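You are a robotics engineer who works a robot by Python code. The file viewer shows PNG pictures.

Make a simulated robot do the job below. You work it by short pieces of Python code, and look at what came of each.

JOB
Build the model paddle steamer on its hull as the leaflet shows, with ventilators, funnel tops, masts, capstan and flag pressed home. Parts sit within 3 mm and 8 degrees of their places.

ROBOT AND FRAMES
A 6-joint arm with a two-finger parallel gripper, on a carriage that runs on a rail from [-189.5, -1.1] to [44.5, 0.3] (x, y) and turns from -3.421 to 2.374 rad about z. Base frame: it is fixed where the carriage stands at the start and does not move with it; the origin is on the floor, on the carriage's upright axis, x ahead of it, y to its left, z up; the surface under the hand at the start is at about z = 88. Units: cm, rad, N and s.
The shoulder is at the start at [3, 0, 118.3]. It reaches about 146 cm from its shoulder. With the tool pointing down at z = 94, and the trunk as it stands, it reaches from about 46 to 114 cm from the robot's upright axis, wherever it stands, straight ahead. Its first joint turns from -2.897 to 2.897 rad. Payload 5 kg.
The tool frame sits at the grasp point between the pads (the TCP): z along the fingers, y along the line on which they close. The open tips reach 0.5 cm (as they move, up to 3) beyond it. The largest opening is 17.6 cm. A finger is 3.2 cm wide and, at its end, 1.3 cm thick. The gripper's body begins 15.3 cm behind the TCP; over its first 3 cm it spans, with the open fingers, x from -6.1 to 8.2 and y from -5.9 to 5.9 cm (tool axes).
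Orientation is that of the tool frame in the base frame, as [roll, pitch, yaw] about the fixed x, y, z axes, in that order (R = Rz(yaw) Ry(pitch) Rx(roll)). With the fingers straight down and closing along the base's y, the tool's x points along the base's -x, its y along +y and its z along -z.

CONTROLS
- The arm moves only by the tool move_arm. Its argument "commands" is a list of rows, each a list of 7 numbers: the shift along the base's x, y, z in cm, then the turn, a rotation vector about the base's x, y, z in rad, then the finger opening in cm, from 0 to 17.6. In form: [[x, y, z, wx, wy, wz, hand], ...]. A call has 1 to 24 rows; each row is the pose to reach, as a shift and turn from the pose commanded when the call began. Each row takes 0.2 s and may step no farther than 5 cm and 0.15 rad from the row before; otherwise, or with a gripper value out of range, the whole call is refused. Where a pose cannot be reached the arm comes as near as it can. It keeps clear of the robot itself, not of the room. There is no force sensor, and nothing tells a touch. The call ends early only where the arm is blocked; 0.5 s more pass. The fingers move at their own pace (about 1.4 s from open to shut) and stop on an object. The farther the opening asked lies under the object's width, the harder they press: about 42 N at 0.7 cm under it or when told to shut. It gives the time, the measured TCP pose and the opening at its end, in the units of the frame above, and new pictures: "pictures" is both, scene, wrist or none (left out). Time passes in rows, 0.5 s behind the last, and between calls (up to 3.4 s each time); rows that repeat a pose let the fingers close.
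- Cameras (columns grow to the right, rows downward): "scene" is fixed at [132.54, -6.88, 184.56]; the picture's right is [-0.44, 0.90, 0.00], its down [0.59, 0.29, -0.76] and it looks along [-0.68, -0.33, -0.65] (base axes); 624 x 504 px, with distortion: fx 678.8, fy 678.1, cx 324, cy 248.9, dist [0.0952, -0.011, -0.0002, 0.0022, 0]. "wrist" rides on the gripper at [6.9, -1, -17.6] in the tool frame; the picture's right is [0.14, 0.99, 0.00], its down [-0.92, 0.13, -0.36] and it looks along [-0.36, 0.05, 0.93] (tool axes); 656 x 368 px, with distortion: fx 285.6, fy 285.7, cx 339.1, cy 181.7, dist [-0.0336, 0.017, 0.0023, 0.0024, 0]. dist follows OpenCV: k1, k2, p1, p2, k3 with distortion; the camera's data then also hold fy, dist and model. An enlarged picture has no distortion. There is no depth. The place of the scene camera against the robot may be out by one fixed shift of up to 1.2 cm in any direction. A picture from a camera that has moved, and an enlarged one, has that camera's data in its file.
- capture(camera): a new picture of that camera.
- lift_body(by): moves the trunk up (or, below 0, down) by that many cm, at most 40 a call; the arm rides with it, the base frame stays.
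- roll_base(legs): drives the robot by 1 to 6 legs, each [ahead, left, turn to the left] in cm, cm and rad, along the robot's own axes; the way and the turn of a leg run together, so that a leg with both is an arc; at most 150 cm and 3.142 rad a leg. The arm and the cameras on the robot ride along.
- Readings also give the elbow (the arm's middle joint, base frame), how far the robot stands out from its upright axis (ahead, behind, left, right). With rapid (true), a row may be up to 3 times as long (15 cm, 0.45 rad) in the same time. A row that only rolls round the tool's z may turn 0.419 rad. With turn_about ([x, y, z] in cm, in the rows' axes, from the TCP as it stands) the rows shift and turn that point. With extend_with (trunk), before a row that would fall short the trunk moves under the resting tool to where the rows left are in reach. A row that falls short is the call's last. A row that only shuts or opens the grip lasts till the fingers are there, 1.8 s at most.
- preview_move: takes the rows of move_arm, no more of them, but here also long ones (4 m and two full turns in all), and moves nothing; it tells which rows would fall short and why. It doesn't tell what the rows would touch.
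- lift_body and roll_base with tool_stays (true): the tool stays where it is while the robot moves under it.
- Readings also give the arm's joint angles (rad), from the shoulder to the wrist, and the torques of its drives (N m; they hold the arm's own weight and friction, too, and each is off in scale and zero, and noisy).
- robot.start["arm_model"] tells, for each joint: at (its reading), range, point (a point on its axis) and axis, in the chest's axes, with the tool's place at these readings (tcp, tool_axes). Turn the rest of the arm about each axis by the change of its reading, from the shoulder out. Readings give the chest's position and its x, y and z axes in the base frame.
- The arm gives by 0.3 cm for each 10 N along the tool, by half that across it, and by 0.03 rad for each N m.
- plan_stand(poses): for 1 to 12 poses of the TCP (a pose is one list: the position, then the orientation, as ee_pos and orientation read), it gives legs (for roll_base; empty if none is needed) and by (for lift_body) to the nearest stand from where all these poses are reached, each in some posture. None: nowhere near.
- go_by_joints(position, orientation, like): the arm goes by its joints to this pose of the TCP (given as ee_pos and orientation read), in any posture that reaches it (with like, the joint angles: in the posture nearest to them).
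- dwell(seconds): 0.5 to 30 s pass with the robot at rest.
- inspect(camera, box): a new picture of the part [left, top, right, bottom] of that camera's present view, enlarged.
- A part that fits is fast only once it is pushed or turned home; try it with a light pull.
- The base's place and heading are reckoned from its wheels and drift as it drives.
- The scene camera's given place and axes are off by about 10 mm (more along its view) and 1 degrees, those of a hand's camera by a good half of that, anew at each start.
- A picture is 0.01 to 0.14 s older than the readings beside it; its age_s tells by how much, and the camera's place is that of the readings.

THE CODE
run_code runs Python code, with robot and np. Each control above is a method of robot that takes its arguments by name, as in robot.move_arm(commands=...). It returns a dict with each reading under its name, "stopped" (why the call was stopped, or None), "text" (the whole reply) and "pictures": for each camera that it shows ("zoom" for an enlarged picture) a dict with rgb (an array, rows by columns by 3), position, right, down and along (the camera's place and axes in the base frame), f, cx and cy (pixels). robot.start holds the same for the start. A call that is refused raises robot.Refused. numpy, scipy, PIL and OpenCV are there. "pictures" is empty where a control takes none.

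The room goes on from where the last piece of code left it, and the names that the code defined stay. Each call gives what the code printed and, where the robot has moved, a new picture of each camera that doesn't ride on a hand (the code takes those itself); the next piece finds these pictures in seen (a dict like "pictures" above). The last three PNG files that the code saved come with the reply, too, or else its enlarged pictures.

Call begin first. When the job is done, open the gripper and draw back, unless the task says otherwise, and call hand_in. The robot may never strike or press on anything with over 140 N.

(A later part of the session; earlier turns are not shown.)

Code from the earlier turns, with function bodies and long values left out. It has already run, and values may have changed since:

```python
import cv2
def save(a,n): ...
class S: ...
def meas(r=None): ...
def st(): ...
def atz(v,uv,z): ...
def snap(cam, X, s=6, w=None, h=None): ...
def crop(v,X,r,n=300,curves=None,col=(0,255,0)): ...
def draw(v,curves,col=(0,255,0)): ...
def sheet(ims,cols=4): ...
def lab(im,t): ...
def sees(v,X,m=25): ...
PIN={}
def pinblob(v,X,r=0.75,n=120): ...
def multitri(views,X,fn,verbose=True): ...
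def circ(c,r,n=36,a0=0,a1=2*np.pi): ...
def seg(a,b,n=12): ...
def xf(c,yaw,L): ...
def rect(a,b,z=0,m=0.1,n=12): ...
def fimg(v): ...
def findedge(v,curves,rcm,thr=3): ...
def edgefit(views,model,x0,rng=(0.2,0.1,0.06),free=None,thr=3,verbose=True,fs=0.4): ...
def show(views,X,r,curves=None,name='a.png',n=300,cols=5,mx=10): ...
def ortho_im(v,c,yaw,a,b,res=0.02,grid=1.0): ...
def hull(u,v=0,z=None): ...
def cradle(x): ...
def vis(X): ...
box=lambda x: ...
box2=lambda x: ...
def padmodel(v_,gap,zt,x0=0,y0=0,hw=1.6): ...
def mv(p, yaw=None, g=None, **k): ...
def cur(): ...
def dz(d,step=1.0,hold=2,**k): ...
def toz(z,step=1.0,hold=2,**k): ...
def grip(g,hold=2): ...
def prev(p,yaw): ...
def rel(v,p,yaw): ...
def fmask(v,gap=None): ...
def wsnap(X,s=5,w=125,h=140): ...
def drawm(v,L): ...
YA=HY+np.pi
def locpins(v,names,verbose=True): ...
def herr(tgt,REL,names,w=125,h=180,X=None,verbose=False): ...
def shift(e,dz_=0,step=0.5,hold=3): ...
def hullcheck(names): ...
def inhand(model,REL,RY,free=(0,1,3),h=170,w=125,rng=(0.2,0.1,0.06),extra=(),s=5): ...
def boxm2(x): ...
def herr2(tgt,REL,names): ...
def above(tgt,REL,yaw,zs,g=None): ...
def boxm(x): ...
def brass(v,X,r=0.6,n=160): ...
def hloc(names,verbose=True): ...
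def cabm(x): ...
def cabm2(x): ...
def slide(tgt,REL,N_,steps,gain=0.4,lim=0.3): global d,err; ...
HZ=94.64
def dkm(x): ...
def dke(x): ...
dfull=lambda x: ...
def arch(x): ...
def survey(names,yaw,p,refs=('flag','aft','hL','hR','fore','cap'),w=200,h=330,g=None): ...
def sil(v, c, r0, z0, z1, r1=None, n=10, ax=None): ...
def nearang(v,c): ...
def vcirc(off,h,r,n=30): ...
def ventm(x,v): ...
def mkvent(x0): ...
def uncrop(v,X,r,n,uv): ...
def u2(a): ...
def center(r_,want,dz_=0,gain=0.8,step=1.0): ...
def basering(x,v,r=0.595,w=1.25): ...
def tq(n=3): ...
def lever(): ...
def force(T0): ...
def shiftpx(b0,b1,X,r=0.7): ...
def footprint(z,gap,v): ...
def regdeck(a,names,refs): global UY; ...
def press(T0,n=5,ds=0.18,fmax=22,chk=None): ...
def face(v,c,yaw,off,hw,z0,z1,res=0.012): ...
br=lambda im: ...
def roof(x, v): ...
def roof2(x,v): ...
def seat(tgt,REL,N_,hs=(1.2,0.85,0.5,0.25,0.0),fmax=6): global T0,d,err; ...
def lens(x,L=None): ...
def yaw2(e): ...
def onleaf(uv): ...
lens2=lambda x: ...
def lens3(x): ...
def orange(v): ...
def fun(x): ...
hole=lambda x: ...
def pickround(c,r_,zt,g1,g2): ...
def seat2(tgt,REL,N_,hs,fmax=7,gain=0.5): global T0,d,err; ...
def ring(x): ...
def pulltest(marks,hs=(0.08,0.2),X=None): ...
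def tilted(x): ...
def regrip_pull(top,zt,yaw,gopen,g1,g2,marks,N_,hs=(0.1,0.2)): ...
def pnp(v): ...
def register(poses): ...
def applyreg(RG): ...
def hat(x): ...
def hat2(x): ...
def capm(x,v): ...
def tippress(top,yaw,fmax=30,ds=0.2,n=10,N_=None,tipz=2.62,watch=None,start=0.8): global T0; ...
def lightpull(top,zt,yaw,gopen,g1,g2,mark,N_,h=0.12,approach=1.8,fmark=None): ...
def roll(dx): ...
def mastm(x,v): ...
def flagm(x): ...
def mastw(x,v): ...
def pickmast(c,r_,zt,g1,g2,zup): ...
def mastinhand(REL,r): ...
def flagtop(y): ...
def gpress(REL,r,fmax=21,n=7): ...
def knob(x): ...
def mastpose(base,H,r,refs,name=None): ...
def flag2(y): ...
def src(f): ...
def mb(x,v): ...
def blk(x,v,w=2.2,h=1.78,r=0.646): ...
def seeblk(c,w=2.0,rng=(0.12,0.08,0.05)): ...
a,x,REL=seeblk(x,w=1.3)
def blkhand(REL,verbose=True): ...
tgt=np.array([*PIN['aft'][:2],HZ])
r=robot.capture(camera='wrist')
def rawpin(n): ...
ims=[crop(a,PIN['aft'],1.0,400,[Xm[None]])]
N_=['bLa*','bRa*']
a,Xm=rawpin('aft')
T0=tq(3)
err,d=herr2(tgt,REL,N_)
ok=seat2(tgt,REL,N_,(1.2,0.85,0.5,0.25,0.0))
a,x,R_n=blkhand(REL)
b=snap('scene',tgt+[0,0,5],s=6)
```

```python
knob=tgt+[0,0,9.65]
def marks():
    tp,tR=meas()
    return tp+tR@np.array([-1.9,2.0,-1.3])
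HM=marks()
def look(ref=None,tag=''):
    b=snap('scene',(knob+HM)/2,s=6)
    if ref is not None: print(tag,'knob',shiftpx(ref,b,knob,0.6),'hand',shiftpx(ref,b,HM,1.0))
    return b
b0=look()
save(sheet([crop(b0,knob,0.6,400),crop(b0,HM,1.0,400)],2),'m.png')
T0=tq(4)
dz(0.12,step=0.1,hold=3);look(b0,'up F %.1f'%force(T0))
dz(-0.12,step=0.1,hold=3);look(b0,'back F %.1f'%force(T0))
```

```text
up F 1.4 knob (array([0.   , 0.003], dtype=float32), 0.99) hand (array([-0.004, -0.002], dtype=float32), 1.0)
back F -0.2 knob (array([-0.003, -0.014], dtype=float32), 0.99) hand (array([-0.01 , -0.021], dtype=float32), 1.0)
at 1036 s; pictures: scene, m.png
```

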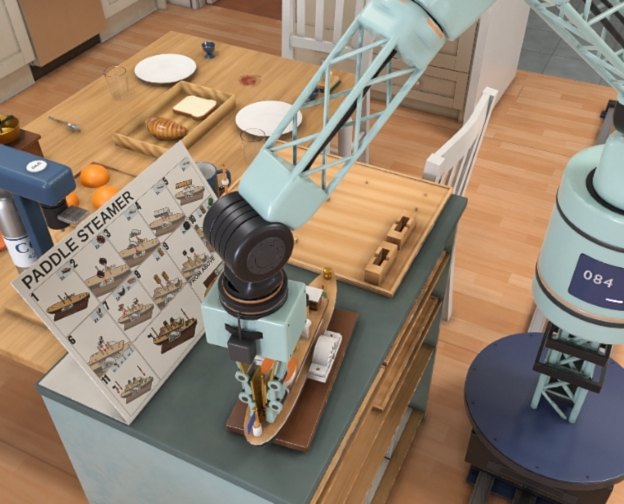

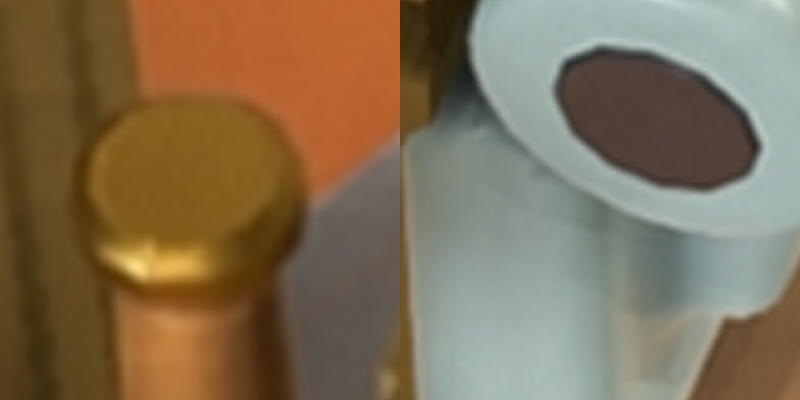

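```python
z0=cur()[2];b0=look();m0=meas()[0][2]
for k in range(5):
    dz(0.08,step=0.1,hold=3);F_=force(T0);look(b0,'cmd %.2f meas %.2f F %.1f'%(cur()[2]-z0,meas()[0][2]-m0,F_))
for k in range(6):
    dz(-0.08,step=0.1,hold=3);F_=force(T0);look(b0,'cmd %.2f meas %.2f F %.1f'%(cur()[2]-z0,meas()[0][2]-m0,F_))
```

```text
cmd 0.08 meas 0.00 F 0.9 knob (array([0.001, 0.004], dtype=float32), 1.0) hand (array([-0.002, -0.002], dtype=float32), 1.0)
cmd 0.16 meas 0.00 F -2.3 knob (array([-0.005, -0.006], dtype=float32), 0.99) hand (array([-0.007, -0.016], dtype=float32), 1.0)
cmd 0.24 meas -0.01 F -2.8 knob (array([-0.005, -0.002], dtype=float32), 0.99) hand (array([-0.009, -0.025], dtype=float32), 1.0)
cmd 0.32 meas 0.25 F 0.1 knob (array([-0.024,  0.203], dtype=float32), 0.97) hand (array([-0.024,  0.172], dtype=float32), 0.99)
cmd 0.40 meas 0.24 F 0.4 knob (array([-0.025,  0.203], dtype=float32), 0.97) hand (array([-0.025,  0.173], dtype=float32), 0.99)
cmd 0.32 meas 0.24 F 0.2 knob (array([-0.025,  0.203], dtype=float32), 0.97) hand (array([-0.025,  0.172], dtype=float32), 0.99)
cmd 0.24 meas 0.07 F -0.7 knob (array([-0.022,  0.139], dtype=float32), 0.98) hand (array([-0.022,  0.11 ], dtype=float32), 1.0)
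cmd 0.16 meas 0.04 F 0.0 knob (array([-0.018,  0.073], dtype=float32), 0.98) hand (array([-0.019,  0.048], dtype=float32), 1.0)
cmd 0.08 meas 0.05 F 1.0 knob (array([-0.017,  0.073], dtype=float32), 0.99) hand (array([-0.018,  0.048], dtype=float32), 1.0)
cmd 0.00 meas -0.13 F 0.5 knob (array([-0.014,  0.028], dtype=float32), 0.99) hand (array([-0.014,  0.005], dtype=float32), 0.99)
cmd -0.08 meas -0.13 F 2.8 knob (array([-0.014,  0.028], dtype=float32), 0.99) hand (array([-0.015,  0.004], dtype=float32), 0.99)
at 1057 s; pictures: scene, 2235_zoom.png, 2239_zoom.png, 2243_zoom.png
```

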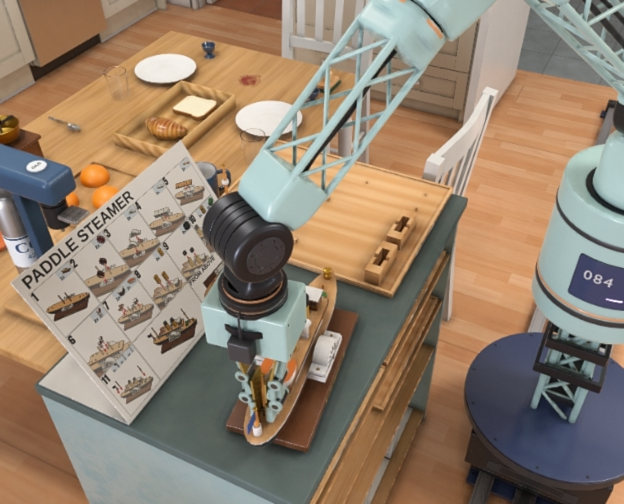

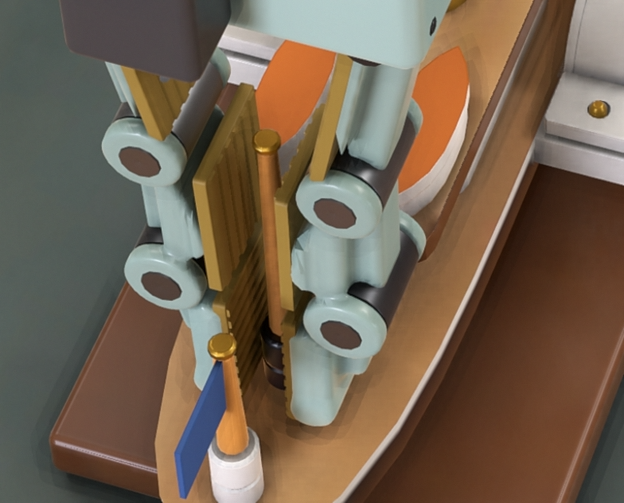

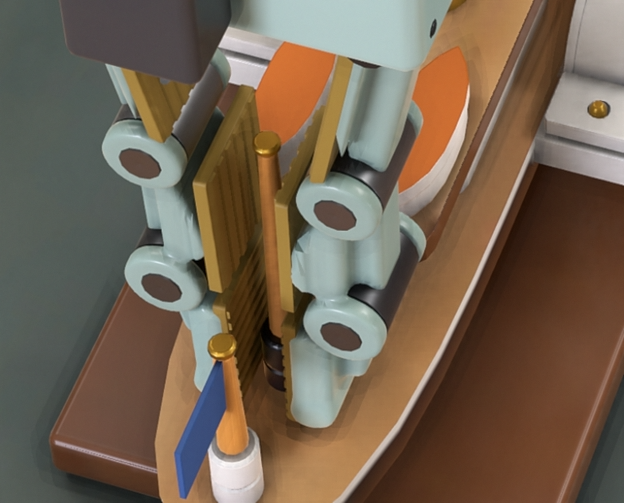

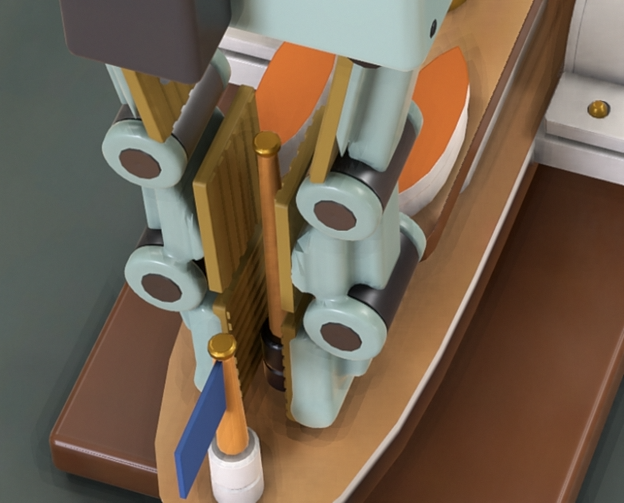

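```python
for k in range(8):
    dz(-0.1,step=0.1,hold=3);F_=force(T0);bb=look(b0,'cmd %.2f meas %.2f F %.1f'%(cur()[2]-z0,meas()[0][2]-m0,F_))
    sl=shiftpx(b0,bb,HM,1.0)[0]
    if F_>19 or sl[1]<-0.12: break
a,x,R_n=blkhand(REL)
save(bb['rgb'],'b.png')
```

```text
cmd -0.18 meas -0.13 F 5.2 knob (array([-0.017,  0.026], dtype=float32), 0.97) hand (array([-0.018,  0.001], dtype=float32), 1.0)
cmd -0.28 meas -0.14 F 7.5 knob (array([-0.023,  0.024], dtype=float32), 0.99) hand (array([-0.025, -0.003], dtype=float32), 1.0)
cmd -0.38 meas -0.14 F 8.5 knob (array([-0.033,  0.018], dtype=float32), 0.97) hand (array([-0.036, -0.009], dtype=float32), 1.0)
cmd -0.48 meas -0.14 F 11.2 knob (array([0.005, 0.013], dtype=float32), 0.99) hand (array([-0.007, -0.017], dtype=float32), 0.99)
cmd -0.58 meas -0.14 F 13.0 knob (array([-0.031,  0.049], dtype=float32), 0.99) hand (array([-0.025,  0.011], dtype=float32), 1.0)
cmd -0.68 meas -0.15 F 16.7 knob (array([-0.053,  0.027], dtype=float32), 0.98) hand (array([-0.043, -0.01 ], dtype=float32), 0.99)
cmd -0.78 meas -0.16 F 18.1 knob (array([-0.01 ,  0.002], dtype=float32), 0.98) hand (array([-0.023, -0.038], dtype=float32), 1.0)
cmd -0.88 meas -0.10 F 20.4 knob (array([-0.07 , -0.028], dtype=float32), 0.98) hand (array([-0.052, -0.078], dtype=float32), 0.99)
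inhand [ 0.058 -0.004  3.23 ] 1.26
at 1072 s; pictures: scene, b.png
```

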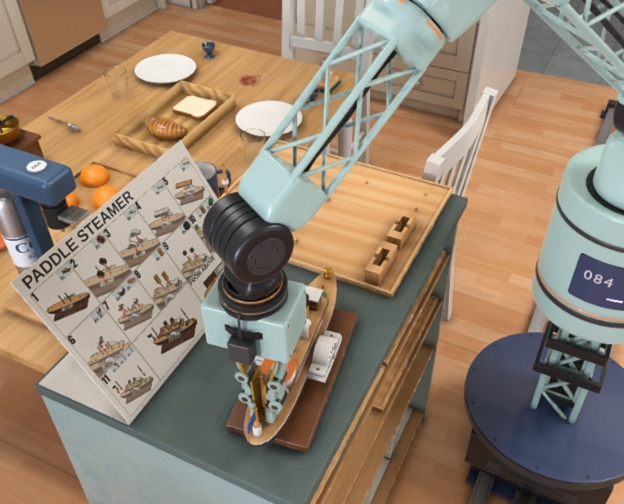

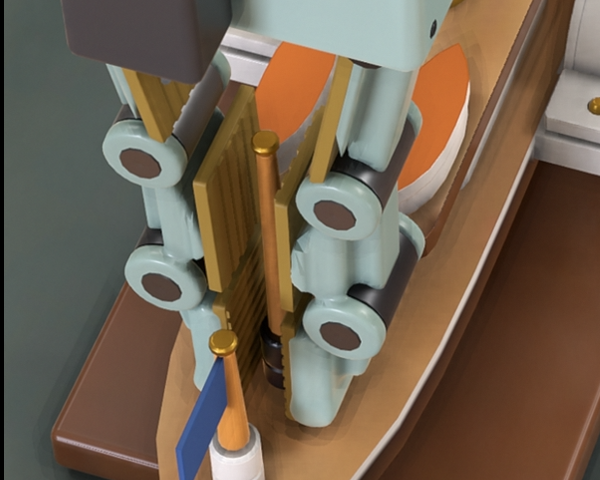

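```python
toz(z0-0.4,step=0.15,hold=2);toz(z0-0.1,step=0.1,hold=3);F_=force(T0);b1=look(b0,'cmd %.2f meas %.2f F %.1f'%(cur()[2]-z0,meas()[0][2]-m0,F_))
for k in range(7):
    dz(0.08,step=0.1,hold=3);F_=force(T0);bb=look(b1,'cmd %.2f meas %.2f F %.1f'%(cur()[2]-z0,meas()[0][2]-m0,F_))
    if shiftpx(b1,bb,knob,0.6)[0][1]>0.09 or F_<-6: break
save(bb['rgb'],'b.png')
```

```text
cmd -0.10 meas -0.09 F 2.3 knob (array([-0.057,  0.028], dtype=float32), 0.98) hand (array([-0.029, -0.024], dtype=float32), 1.0)
cmd -0.02 meas -0.08 F -0.3 knob (array([-0.   , -0.005], dtype=float32), 1.0) hand (array([-0.   , -0.005], dtype=float32), 0.99)
cmd 0.06 meas -0.08 F -0.9 knob (array([ 0.   , -0.005], dtype=float32), 1.0) hand (array([-0.   , -0.005], dtype=float32), 0.99)
cmd 0.14 meas -0.07 F 0.5 knob (array([-0.006,  0.051], dtype=float32), 0.99) hand (array([-0.006,  0.048], dtype=float32), 0.99)
cmd 0.22 meas 0.17 F 1.1 knob (array([-0.015,  0.111], dtype=float32), 0.99) hand (array([-0.01 ,  0.104], dtype=float32), 0.99)
at 1084 s; pictures: scene, b.png
```

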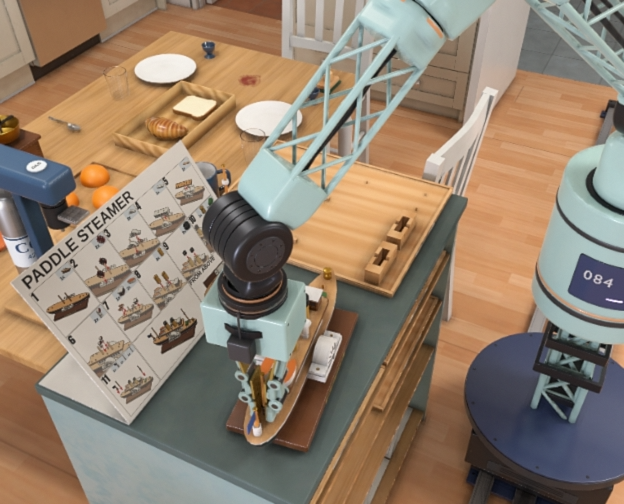

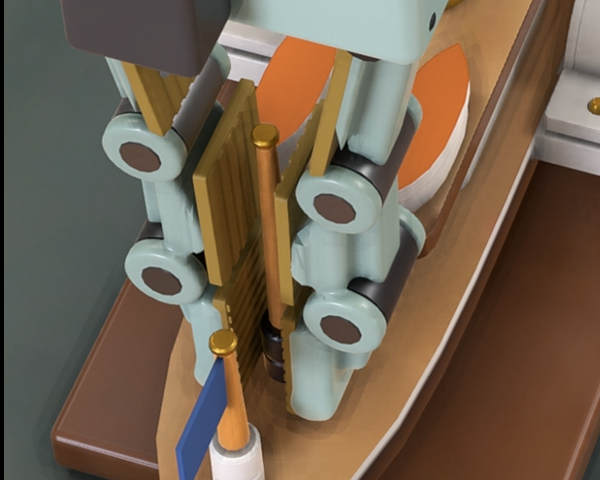

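```python
def lk(tag=''):
    F_=force(T0);b=snap('scene',(knob+HM)/2,s=6)
    k=shiftpx(b0,b,knob,0.6)[0];h=shiftpx(b0,b,HM,1.0)[0]
    print(tag,'cmd %.2f F %.1f'%(cur()[2]-z0,F_),'knob',k,'hand',h,'lag %.2f'%(cur()[2]-z0-h[1]/0.72),'tq',S.last['joint torques'][0],S.last['joint torques'][3:])
    return F_,k,h,b
def pulltest(zstart,n=7,ds=0.08,fstop=-6):
    toz(z0+zstart,step=0.1,hold=3);F_,k0,h0,b=lk('start')
    for i in range(n):
        dz(ds,step=0.1,hold=3);F_,k,h,b=lk('  up')
        if k[1]-k0[1]>0.05: print('came up');return False
        if F_<fstop: break
    print('held');return True
err,d=herr2(tgt,REL,N_)
for zz in (0.05,-0.08,-0.2,-0.3):
    toz(z0+zz,step=0.1,hold=3);lk('down')
pulltest(-0.05)
```

```text
bLa* [-0.014  0.002]   bRa* [-0.015  0.009] err [ 0.065 -0.04   0.25 ] dyaw -0.0010 z-cmd 0.060 gap 1.26 tq -76.94 [-16.29, 0.4, 0.63, 0.28]
down cmd 0.05 F 0.5 knob [-0.053  0.119] hand [-0.023  0.057] lag -0.03 tq -1.38 [-16.44, -0.4, 0.78, 0.21]
down cmd -0.08 F 1.4 knob [-0.045  0.026] hand [-0.021 -0.028] lag -0.04 tq -3.85 [-15.02, -0.1, 0.66, 0.33]
down cmd -0.20 F 4.7 knob [-0.048  0.022] hand [-0.026 -0.033] lag -0.15 tq -4.14 [-17.11, 0.2, 0.32, 0.14]
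down cmd -0.30 F 7.4 knob [-0.055  0.017] hand [-0.033 -0.039] lag -0.25 tq -4.91 [-14.87, -0.06, 0.54, 0.16]
start cmd -0.05 F 0.9 knob [-0.062  0.018] hand [-0.036 -0.036] lag -0.00 tq -5.07 [-16.73, -0.09, 0.2, 0.4]
  up cmd 0.03 F 0.2 knob [-0.062  0.018] hand [-0.037 -0.036] lag 0.08 tq -4.93 [-17.51, 0.0, 0.59, 0.27]
  up cmd 0.11 F 0.3 knob [-0.07   0.078] hand [-0.041  0.019] lag 0.08 tq -4.66 [-17.77, 0.06, 0.62, 0.18]
came up
at 1098 s; pictures: scene, 2322_zoom.png, 2326_zoom.png, 2330_zoom.png
```

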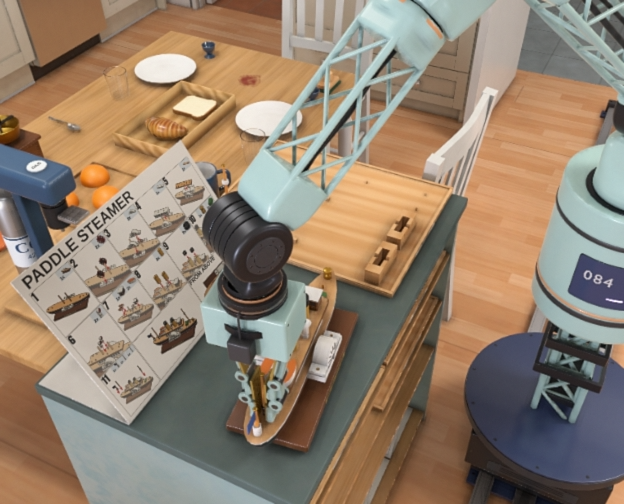

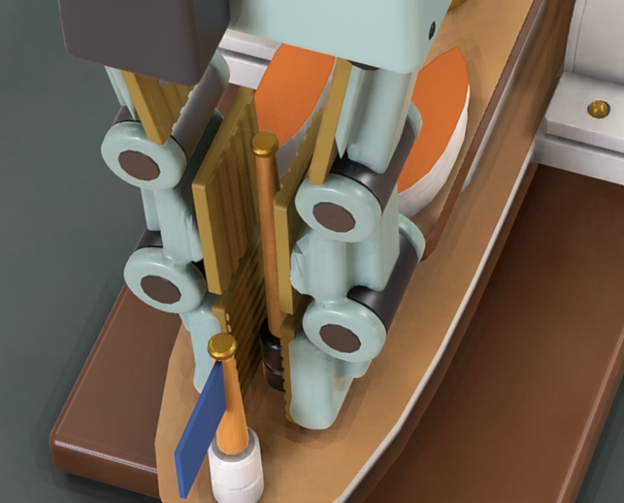

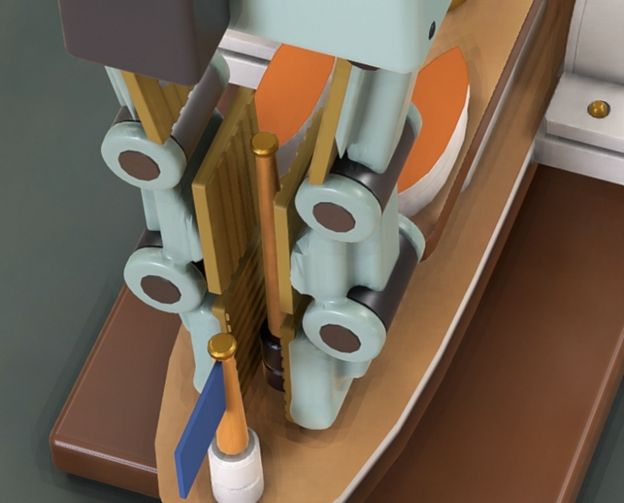

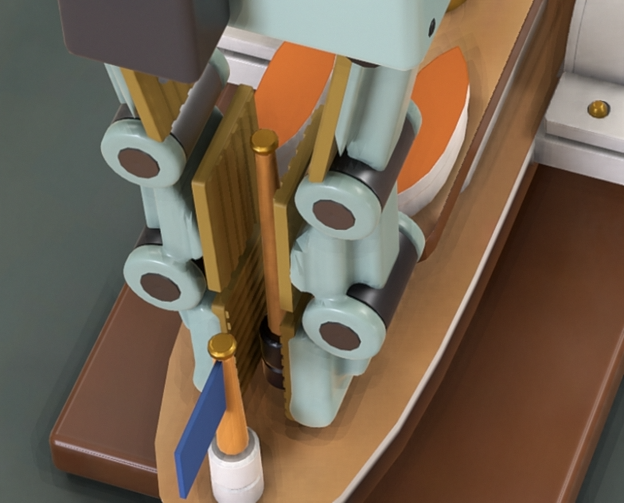

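```python
toz(z0+1.2,step=0.3,hold=3)
a,x,R_n=blkhand(REL)
REL1=np.array([0.036,R_n[1],REL[2]-0.05])   # the hand slid about 0.5 mm down the base
print(REL1)
err,d=herr2(tgt,REL1,N_)
for h in (1.0,0.7,0.45,0.25,0.1,-0.02,-0.15):
    dd=(cur()[2]-REL1[2]-tgt[2])-h
    shift(err*0.6,-dd,step=0.15);err,d=herr2(tgt,REL1,N_);F_,k,hh,b=lk('h %.2f'%h)
pulltest(-0.05)
```

```text
inhand [ 0.056 -0.008  3.23 ] 1.26
[ 0.036 -0.008  3.18 ]
   bLa* [-0.001 -0.041]   bRa* [ 0.003 -0.079] err [-0.057 -0.043  1.21 ] dyaw -0.0010 z-cmd -0.080 gap 1.26 tq -78.33 [-16.94, 0.03, 0.63, 0.48]
   bLa* [0.053 0.025]   bRa* [0.055 0.015] err [ 0.037 -0.001  1.065] dyaw -0.0010 z-cmd 0.130 gap 1.26 tq -77.31 [-17.19, 0.12, 0.52, 0.19]
h 1.00 cmd 0.95 F 0.1 knob [-0.051 -0.197] hand [-0.036  0.542] lag 0.20 tq -3.7 [-17.19, 0.12, 0.52, 0.19]
   bLa* [-0.005  0.021]   bRa* [ 0.003 -0.032] err [0.021 0.    0.72 ] dyaw -0.0010 z-cmd 0.040 gap 1.26 tq -77.29 [-16.34, 0.13, 0.51, 0.23]
h 0.70 cmd 0.65 F 0.6 knob [-0.047 -0.216] hand [-0.03   0.396] lag 0.10 tq -4.81 [-16.34, 0.13, 0.51, 0.23]
   bLa* [-0.004  0.009]   bRa* [ 0.001 -0.027] err [0.017 0.04  0.425] dyaw -0.0010 z-cmd -0.050 gap 1.26 tq -77.22 [-16.43, 0.31, 0.86, 0.18]
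h 0.45 cmd 0.40 F 0.8 knob [0.002 0.261] hand [0.031 0.189] lag 0.14 tq -4.21 [-16.43, 0.31, 0.86, 0.18]
   bLa* [-0.024  0.011]   bRa* [-0.02 -0.02] err [0.012 0.018 0.29 ] dyaw -0.0010 z-cmd 0.080 gap 1.26 tq -77.45 [-16.23, 0.22, 0.71, 0.38]
h 0.25 cmd 0.20 F 0.0 knob [-0.012  0.184] hand [0.016 0.12 ] lag 0.03 tq -4.3 [-16.23, 0.22, 0.71, 0.38]
   bLa* [-0.037  0.041]   bRa* [-0.045  0.053] err [0.074 0.006 0.165] dyaw 0.0000 z-cmd 0.130 gap 1.26 tq -78.93 [-15.54, -0.29, 1.47, 0.25]
h 0.10 cmd 0.05 F 0.1 knob [-0.006  0.043] hand [ 0.001 -0.037] lag 0.10 tq -2.88 [-15.54, -0.29, 1.47, 0.25]
   bLa* [-0.066  0.044]   bRa* [-0.08   0.039] err [0.086 0.014 0.1  ] dyaw 0.0000 z-cmd 0.240 gap 1.26 tq -78.46 [-15.46, -0.64, 1.08, 0.26]
h -0.02 cmd -0.07 F -0.1 knob [-0.016  0.024] hand [-0.007 -0.059] lag 0.01 tq -3.32 [-15.46, -0.64, 1.08, 0.26]
   bLa* [-0.008  0.045]   bRa* [-0.042  0.091] err [0.111 0.022 0.22 ] dyaw 0.0020 z-cmd 0.370 gap 1.26 tq -72.52 [-15.17, -1.02, 1.76, 0.03]
h -0.15 cmd -0.20 F 4.7 knob [-0.011  0.04 ] hand [-0.005 -0.048] lag -0.13 tq -0.68 [-15.17, -1.02, 1.76, 0.03]
start cmd -0.05 F 3.1 knob [-0.01  0.04] hand [-0.008 -0.049] lag 0.02 tq 0.4 [-15.15, -1.25, 1.66, 0.28]
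  up cmd 0.03 F 1.7 knob [0.009 0.042] hand [ 0.002 -0.054] lag 0.10 tq -2.56 [-14.84, -1.25, 2.71, 0.26]
  up cmd 0.11 F -1.2 knob [0.007 0.042] hand [-0.001 -0.064] lag 0.20 tq -3.63 [-13.22, -0.88, 2.77, 0.16]
  up cmd 0.19 F -0.5 knob [-0.031  0.21 ] hand [-0.019  0.107] lag 0.04 tq -3.13 [-14.85, -1.02, 1.4, 0.36]
came up
at 1122 s; pictures: scene, 2385_zoom.png, 2389_zoom.png, 2393_zoom.png
```

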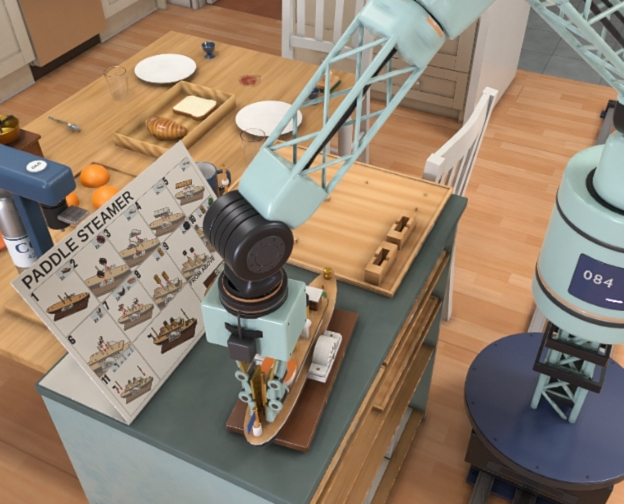

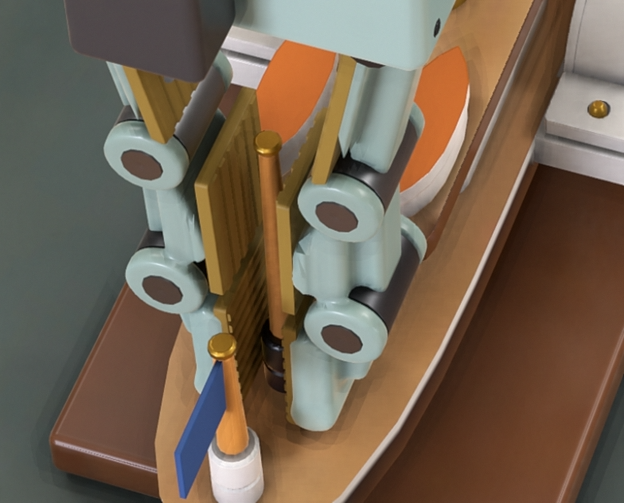

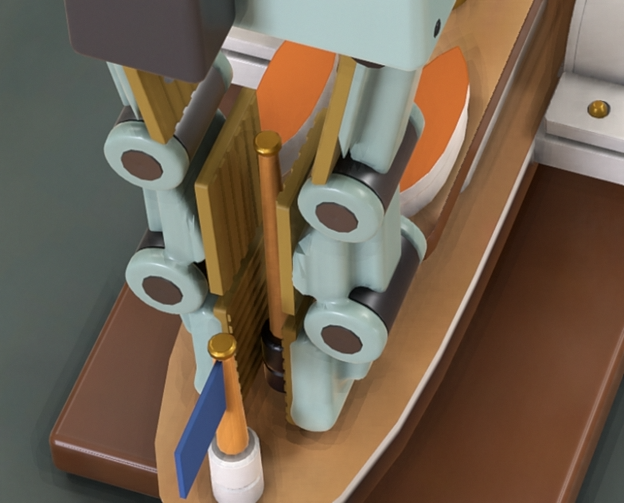

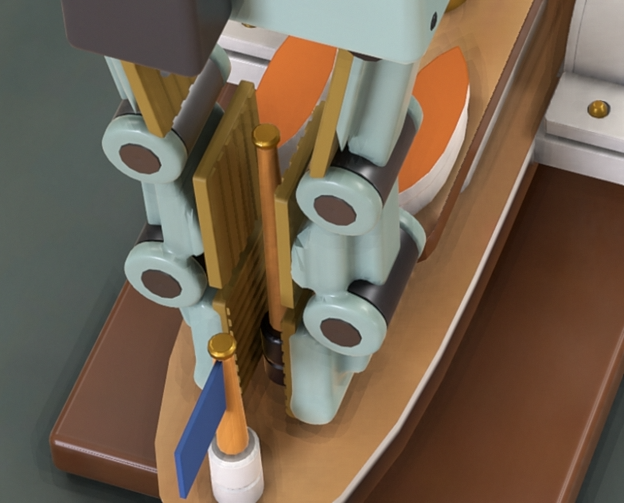

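```python
toz(z0+1.2,step=0.3,hold=3)
a,x,R_n=blkhand(REL)
tgt2=tgt+[0.075,0.0,0]
err,d=herr2(tgt2,REL1,N_)
for h in (1.0,0.7,0.5,0.3,0.15,0.02,-0.12):
    dd=(cur()[2]-REL1[2]-tgt[2])-h
    shift(err*(0.7 if h>0.2 else 0),-dd,step=0.15);err,d=herr2(tgt2,REL1,N_);F_,k,hh,b=lk('h %.2f'%h)
pulltest(-0.05)
save(b['rgb'],'b.png')
```

```text
inhand [ 0.088 -0.005  3.23 ] 1.26
   bLa* [-0.008  0.041]   bRa* [-0.006  0.039] err [-0.171 -0.07   1.285] dyaw -0.0010 z-cmd 0.070 gap 1.26 tq -78.87 [-17.25, 0.32, 0.62, 0.39]
   bLa* [-0.01   0.005]   bRa* [-0.004 -0.007] err [-0.056 -0.005  1.04 ] dyaw -0.0010 z-cmd 0.080 gap 1.26 tq -77.56 [-18.37, 0.18, 0.61, 0.48]
h 1.00 cmd 0.95 F 0.2 knob [-0.029 -0.097] hand [-0.037  0.53 ] lag 0.21 tq -4.09 [-18.37, 0.18, 0.61, 0.48]
   bLa* [-0.024  0.058]   bRa* [-0.017  0.024] err [0.017 0.04  0.735] dyaw -0.0010 z-cmd 0.070 gap 1.26 tq -78.79 [-17.49, 0.26, 0.66, 0.36]
h 0.70 cmd 0.65 F 0.2 knob [-0.029 -0.257] hand [-0.029  0.303] lag 0.23 tq -5.06 [-17.49, 0.26, 0.66, 0.36]
   bLa* [0.029 0.063]   bRa* [ 0.042 -0.012] err [-0.052  0.002  0.445] dyaw -0.0010 z-cmd -0.110 gap 1.26 tq -77.25 [-15.71, 0.11, 0.9, 0.23]
h 0.50 cmd 0.45 F 1.0 knob [-0.01 -0.19] hand [-0.023  0.241] lag 0.12 tq -3.93 [-15.71, 0.11, 0.9, 0.23]
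   bLa* [0.023 0.016]   bRa* [ 0.031 -0.028] err [-0.033 -0.003  0.295] dyaw -0.0010 z-cmd -0.010 gap 1.26 tq -80.28 [-16.38, 0.0, 0.48, 0.37]
h 0.30 cmd 0.25 F -0.7 knob [-0.04   0.213] hand [-0.024  0.114] lag 0.09 tq -4.58 [-16.38, 0.0, 0.48, 0.37]
   bLa* [-0.016  0.062]   bRa* [-0.012  0.039] err [-0.022 -0.004  0.215] dyaw -0.0010 z-cmd 0.130 gap 1.26 tq -78.27 [-17.32, -0.11, 0.5, 0.31]
h 0.15 cmd 0.10 F 0.3 knob [-0.033  0.133] hand [-0.019  0.038] lag 0.05 tq -3.53 [-17.32, -0.11, 0.5, 0.31]
   bLa* [0.024 0.005]   bRa* [ 0.02 -0.01] err [0.037 0.014 0.05 ] dyaw 0.0000 z-cmd 0.060 gap 1.26 tq -77.81 [-17.07, -0.45, 1.02, 0.25]
h 0.02 cmd -0.03 F 1.4 knob [-0.017  0.016] hand [-0.018 -0.089] lag 0.09 tq -4.53 [-17.07, -0.45, 1.02, 0.25]
   bLa* [0.035 0.002]   bRa* [ 0.03  -0.049] err [ 0.026  0.027 -0.02 ] dyaw 0.0000 z-cmd 0.200 gap 1.26 tq -73.69 [-14.57, -0.13, 0.64, 0.29]
h -0.12 cmd -0.17 F 4.9 knob [-0.019  0.01 ] hand [-0.022 -0.098] lag -0.03 tq -4.89 [-14.57, -0.13, 0.64, 0.29]
start cmd -0.05 F 3.3 knob [-0.019  0.01 ] hand [-0.024 -0.105] lag 0.10 tq -3.9 [-14.92, -0.16, 0.65, 0.18]
  up cmd 0.03 F 0.2 knob [-0.022  0.025] hand [-0.025 -0.098] lag 0.17 tq -3.23 [-15.4, -0.72, 1.53, 0.2]
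  up cmd 0.11 F -2.7 knob [-0.03   0.007] hand [-0.034 -0.122] lag 0.28 tq -3.14 [-16.82, -0.27, 0.83, 0.38]
  up cmd 0.19 F 0.4 knob [-0.047  0.187] hand [-0.044  0.053] lag 0.12 tq -4.51 [-15.75, -0.23, 0.66, 0.25]
came up
at 1146 s; pictures: scene, b.png
```

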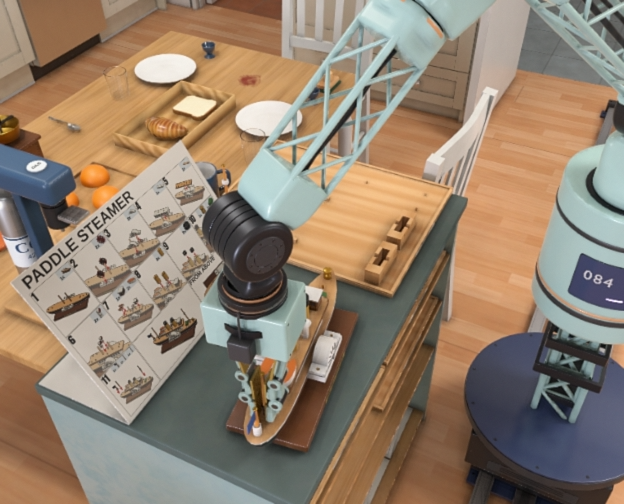

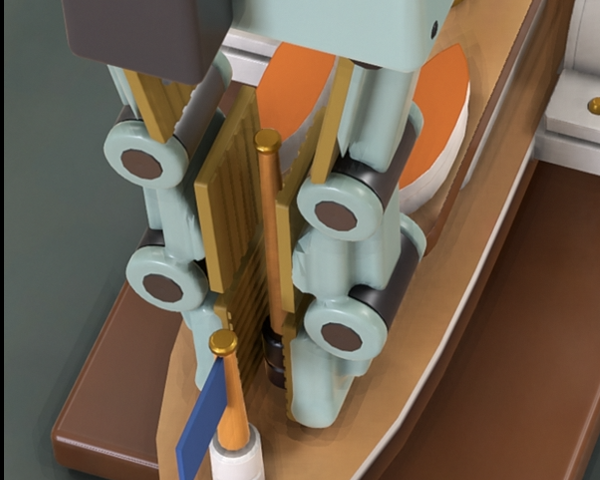

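```python
def lk2(tag=''):
    T_=tq(4);F_=(T_[1]-T0[1])/lever();b=snap('scene',(knob+HM)/2,s=6)
    k=shiftpx(b0,b,knob,0.6)[0];h=shiftpx(b0,b,HM,1.0)[0]
    print(tag,'cmd %.2f F %5.1f'%(cur()[2]-z0,F_),'knob',k,'hand',h,'lag %.2f'%(cur()[2]-z0-h[1]/0.72),np.round(T_[[0,2,3,4,5]]-T0[[0,2,3,4,5]],2))
    return F_,k,h,b
def cycle(up,down=-0.25):
    print('--- from',up)
    toz(z0+up,step=0.3,hold=3)
    if up>0.3: toz(z0+0.25,step=0.15,hold=3)
    lk2('top ')
    while cur()[2]-z0>down+0.01:
        dz(-0.07,step=0.1,hold=3);lk2('down')
    F_,k0,h0,b=lk2('seat')
    for i in range(10):
        dz(0.07,step=0.1,hold=3);F_,k,h,b=lk2('  up')
        if k[1]-k0[1]>0.05: break
cycle(0.2);cycle(1.2);cycle(0.2)
save(b['rgb'],'b.png')
```

```text
--- from 0.2
top  cmd 0.20 F   0.4 knob [-0.046  0.189] hand [-0.044  0.055] lag 0.12 [-1.84  0.12 -0.64  0.7  -0.59]
down cmd 0.13 F   0.6 knob [-0.04   0.123] hand [-0.04  -0.009] lag 0.14 [-2.54  0.76 -1.08  0.74 -0.75]
down cmd 0.06 F  -0.0 knob [-0.04   0.122] hand [-0.041 -0.01 ] lag 0.07 [-1.64  0.51 -1.48  0.65 -0.69]
down cmd -0.01 F  -0.7 knob [-0.034  0.057] hand [-0.036 -0.072] lag 0.09 [-3.1  -0.23 -1.54  0.68 -0.57]
down cmd -0.08 F   3.1 knob [-0.028  0.041] hand [-0.032 -0.088] lag 0.04 [-2.57 -0.28  0.18  0.7  -0.68]
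down cmd -0.15 F   2.9 knob [-0.025  0.041] hand [-0.029 -0.088] lag -0.03 [-2.28 -0.26  0.11  0.74 -0.73]
down cmd -0.22 F   5.1 knob [-0.025  0.036] hand [-0.031 -0.091] lag -0.09 [-2.79 -0.67  1.02  0.62 -0.62]
down cmd -0.29 F   7.4 knob [-0.029  0.034] hand [-0.037 -0.094] lag -0.16 [-3.03 -0.12  1.93  0.78 -0.8 ]
seat cmd -0.29 F   7.1 knob [-0.031  0.033] hand [-0.04  -0.095] lag -0.16 [-1.99 -0.36  1.95  0.73 -0.83]
  up cmd -0.22 F   4.9 knob [-0.036  0.034] hand [-0.044 -0.094] lag -0.09 [-2.29 -0.43  0.97  0.72 -0.79]
  up cmd -0.15 F   3.0 knob [-0.036  0.038] hand [-0.043 -0.091] lag -0.02 [-2.81  0.12  0.71  0.8  -0.72]
  up cmd -0.08 F   2.7 knob [-0.035  0.038] hand [-0.042 -0.091] lag 0.05 [-2.65  0.07  0.21  0.65 -0.71]
  up cmd -0.01 F   0.2 knob [-0.037  0.042] hand [-0.043 -0.088] lag 0.11 [-1.92  0.13 -1.01  0.74 -0.81]
  up cmd 0.06 F   0.1 knob [-0.044  0.104] hand [-0.048 -0.03 ] lag 0.10 [-2.5   0.22 -1.32  0.78 -0.74]
--- from 1.2
top  cmd 0.25 F  -0.5 knob [-0.059  0.252] hand [-0.061  0.11 ] lag 0.10 [-2.65 -0.56 -1.61  0.58 -0.7 ]
down cmd 0.18 F   0.3 knob [-0.053  0.187] hand [-0.056  0.048] lag 0.11 [-2.54 -0.09 -1.33  0.69 -0.66]
down cmd 0.11 F   0.1 knob [-0.048  0.124] hand [-0.053 -0.012] lag 0.13 [-2.33 -0.37 -1.88  0.72 -0.73]
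down cmd 0.04 F  -0.7 knob [-0.048  0.124] hand [-0.052 -0.011] lag 0.06 [-2.61 -0.28 -0.98  0.69 -0.74]
down cmd -0.03 F  -0.1 knob [-0.042  0.062] hand [-0.048 -0.07 ] lag 0.07 [-3.03 -0.39 -0.59  0.78 -0.79]
down cmd -0.10 F   2.7 knob [-0.026  0.021] hand [-0.037 -0.119] lag 0.07 [-1.21 -0.22  0.1   0.13 -0.43]
down cmd -0.17 F   3.0 knob [-0.022  0.028] hand [-0.038 -0.116] lag -0.01 [-0.14 -0.4   0.9  -0.02  0.06]
down cmd -0.24 F   4.5 knob [-0.021  0.028] hand [-0.04  -0.121] lag -0.07 [ 0.56 -0.51  2.34 -0.18 -0.09]
down cmd -0.31 F   8.0 knob [-0.016  0.027] hand [-0.043 -0.124] lag -0.14 [ 0.56 -0.56  2.62 -0.19 -0.03]
seat cmd -0.31 F   8.3 knob [-0.014  0.025] hand [-0.044 -0.126] lag -0.14 [ 0.18  0.32  2.91 -0.3  -0.12]
  up cmd -0.24 F   5.3 knob [-0.013  0.028] hand [-0.047 -0.126] lag -0.07 [ 0.38  0.11  1.83 -0.22 -0.02]
  up cmd -0.17 F   5.7 knob [-0.013  0.028] hand [-0.051 -0.128] lag 0.01 [-0.18 -0.53  2.66 -0.09 -0.1 ]
  up cmd -0.10 F   3.9 knob [-0.013  0.031] hand [-0.054 -0.128] lag 0.08 [-0.07 -0.86  1.76 -0.23  0.04]
  up cmd -0.03 F   3.4 knob [-0.012  0.034] hand [-0.054 -0.128] lag 0.15 [ 0.57  0.62  1.61 -0.15  0.01]
  up cmd 0.04 F   1.0 knob [-0.013  0.036] hand [-0.054 -0.13 ] lag 0.22 [ 0.92  0.22  0.05 -0.08  0.08]
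  up cmd 0.11 F  -1.3 knob [-0.019  0.03 ] hand [-0.06 -0.14] lag 0.30 [-0.09  0.08  0.23 -0.15  0.28]
  up cmd 0.18 F  -1.3 knob [-0.016  0.033] hand [-0.06  -0.142] lag 0.38 [ 0.13  0.48 -0.37 -0.22  0.31]
  up cmd 0.25 F  -3.8 knob [-0.013  0.035] hand [-0.063 -0.146] lag 0.45 [-0.31  0.1  -1.   -0.2   0.34]
  up cmd 0.32 F   0.5 knob [0.026 0.271] hand [-0.023  0.082] lag 0.21 [-1.4  -0.45  0.25  0.46  0.3 ]
--- from 0.2
top  cmd 0.20 F   1.1 knob [0.003 0.248] hand [-0.046  0.055] lag 0.12 [-1.16 -1.02  1.34  0.13  0.15]
down cmd 0.13 F   0.3 knob [-0.005  0.153] hand [-0.051 -0.029] lag 0.17 [-1.36 -0.83 -0.65  0.57 -0.39]
down cmd 0.06 F   0.9 knob [-0.006  0.126] hand [-0.056 -0.061] lag 0.14 [-0.91 -0.31  0.26  0.22 -0.11]
down cmd -0.01 F   0.6 knob [-0.005  0.125] hand [-0.056 -0.065] lag 0.08 [-0.65  0.07  0.11  0.22 -0.07]
down cmd -0.08 F   2.9 knob [-0.007  0.105] hand [-0.058 -0.085] lag 0.04 [-0.51  0.35  0.5   0.11 -0.13]
down cmd -0.15 F   6.0 knob [-0.008  0.11 ] hand [-0.063 -0.081] lag -0.04 [-0.91 -0.05  1.6   0.06 -0.22]
down cmd -0.22 F   5.9 knob [0.034 0.083] hand [-0.029 -0.107] lag -0.07 [-2.42 -0.31  1.2   0.77 -0.16]
down cmd -0.29 F   6.9 knob [0.011 0.104] hand [-0.046 -0.09 ] lag -0.16 [ 0.13 -0.2   2.24  0.2  -0.22]
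seat cmd -0.29 F   6.9 knob [0.008 0.107] hand [-0.051 -0.089] lag -0.17 [-0.07 -0.18  2.45  0.17 -0.28]
  up cmd -0.22 F   7.6 knob [0.006 0.109] hand [-0.054 -0.088] lag -0.10 [-1.41 -0.03  2.64  0.16 -0.18]
  up cmd -0.15 F   4.4 knob [-0.006  0.086] hand [-0.063 -0.106] lag -0.00 [-2.32 -0.58  0.92  0.54 -0.63]
  up cmd -0.08 F   3.5 knob [0.055 0.078] hand [-0.009 -0.117] lag 0.08 [-2.5  -0.01  1.26  0.79  0.01]
  up cmd -0.01 F   1.0 knob [0.036 0.11 ] hand [-0.025 -0.089] lag 0.11 [-1.44 -0.14  1.27  0.3   0.1 ]
  up cmd 0.06 F   1.0 knob [0.037 0.111] hand [-0.026 -0.088] lag 0.18 [-0.96 -0.23  0.74  0.33  0.18]
  up cmd 0.13 F   0.1 knob [0.012 0.214] hand [-0.047  0.007] lag 0.12 [-1.14  0.73  0.17  0.17  0.04]
at 1261 s; pictures: scene, b.png
```

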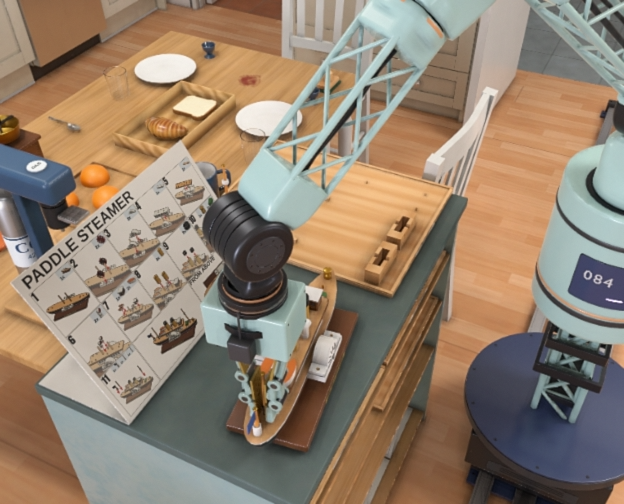

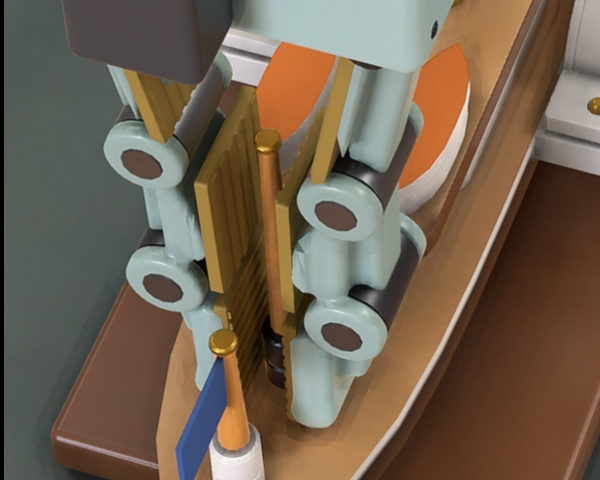

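```python
toz(z0-0.06,step=0.1,hold=3);grip(2.2,hold=3)
toz(HZ+3.35,step=0.15,hold=3)
a,x,r_=seeblk(tgt,w=2.0);err,d=herr2(x[:3],np.zeros(3),N_)
print('mast vs pin',x[:2]-d[:2]-tgt[:2])
center(r_,(0,-0.005),0,gain=0.9);a,x,r_=seeblk(x,w=2.0)
a2=wsnap(tgt+[0,0,5],s=6,w=105,h=150)
b=snap('scene',tgt+[0,0,5],s=6)
save(sheet([crop(a,tgt+[0,0,0.8],1.8,600,blk(x,a)),draw(a2,[np.array([x[:3],x[:3]+[0,0,9.8]])]),b['rgb']],3),'a.png')
```

```text
gap 2.23
[ 79.387 -42.706  94.64 ] n 43 med 0.19
[0.183 0.012 3.365]
   bLa* [ 0.001 -0.058]   bRa* [-0.014 -0.102] err [0.182 0.076 3.365] dyaw 0.0010 z-cmd 0.030 gap 2.23 tq -77.19 [-16.95, 0.11, 0.3, 0.26]
mast vs pin [-0.019  0.007]
[ 79.367 -42.623  94.64 ] n 43 med 0.18
[ 0.013 -0.046  3.38 ]
at 1265 s; pictures: scene, a.png
```

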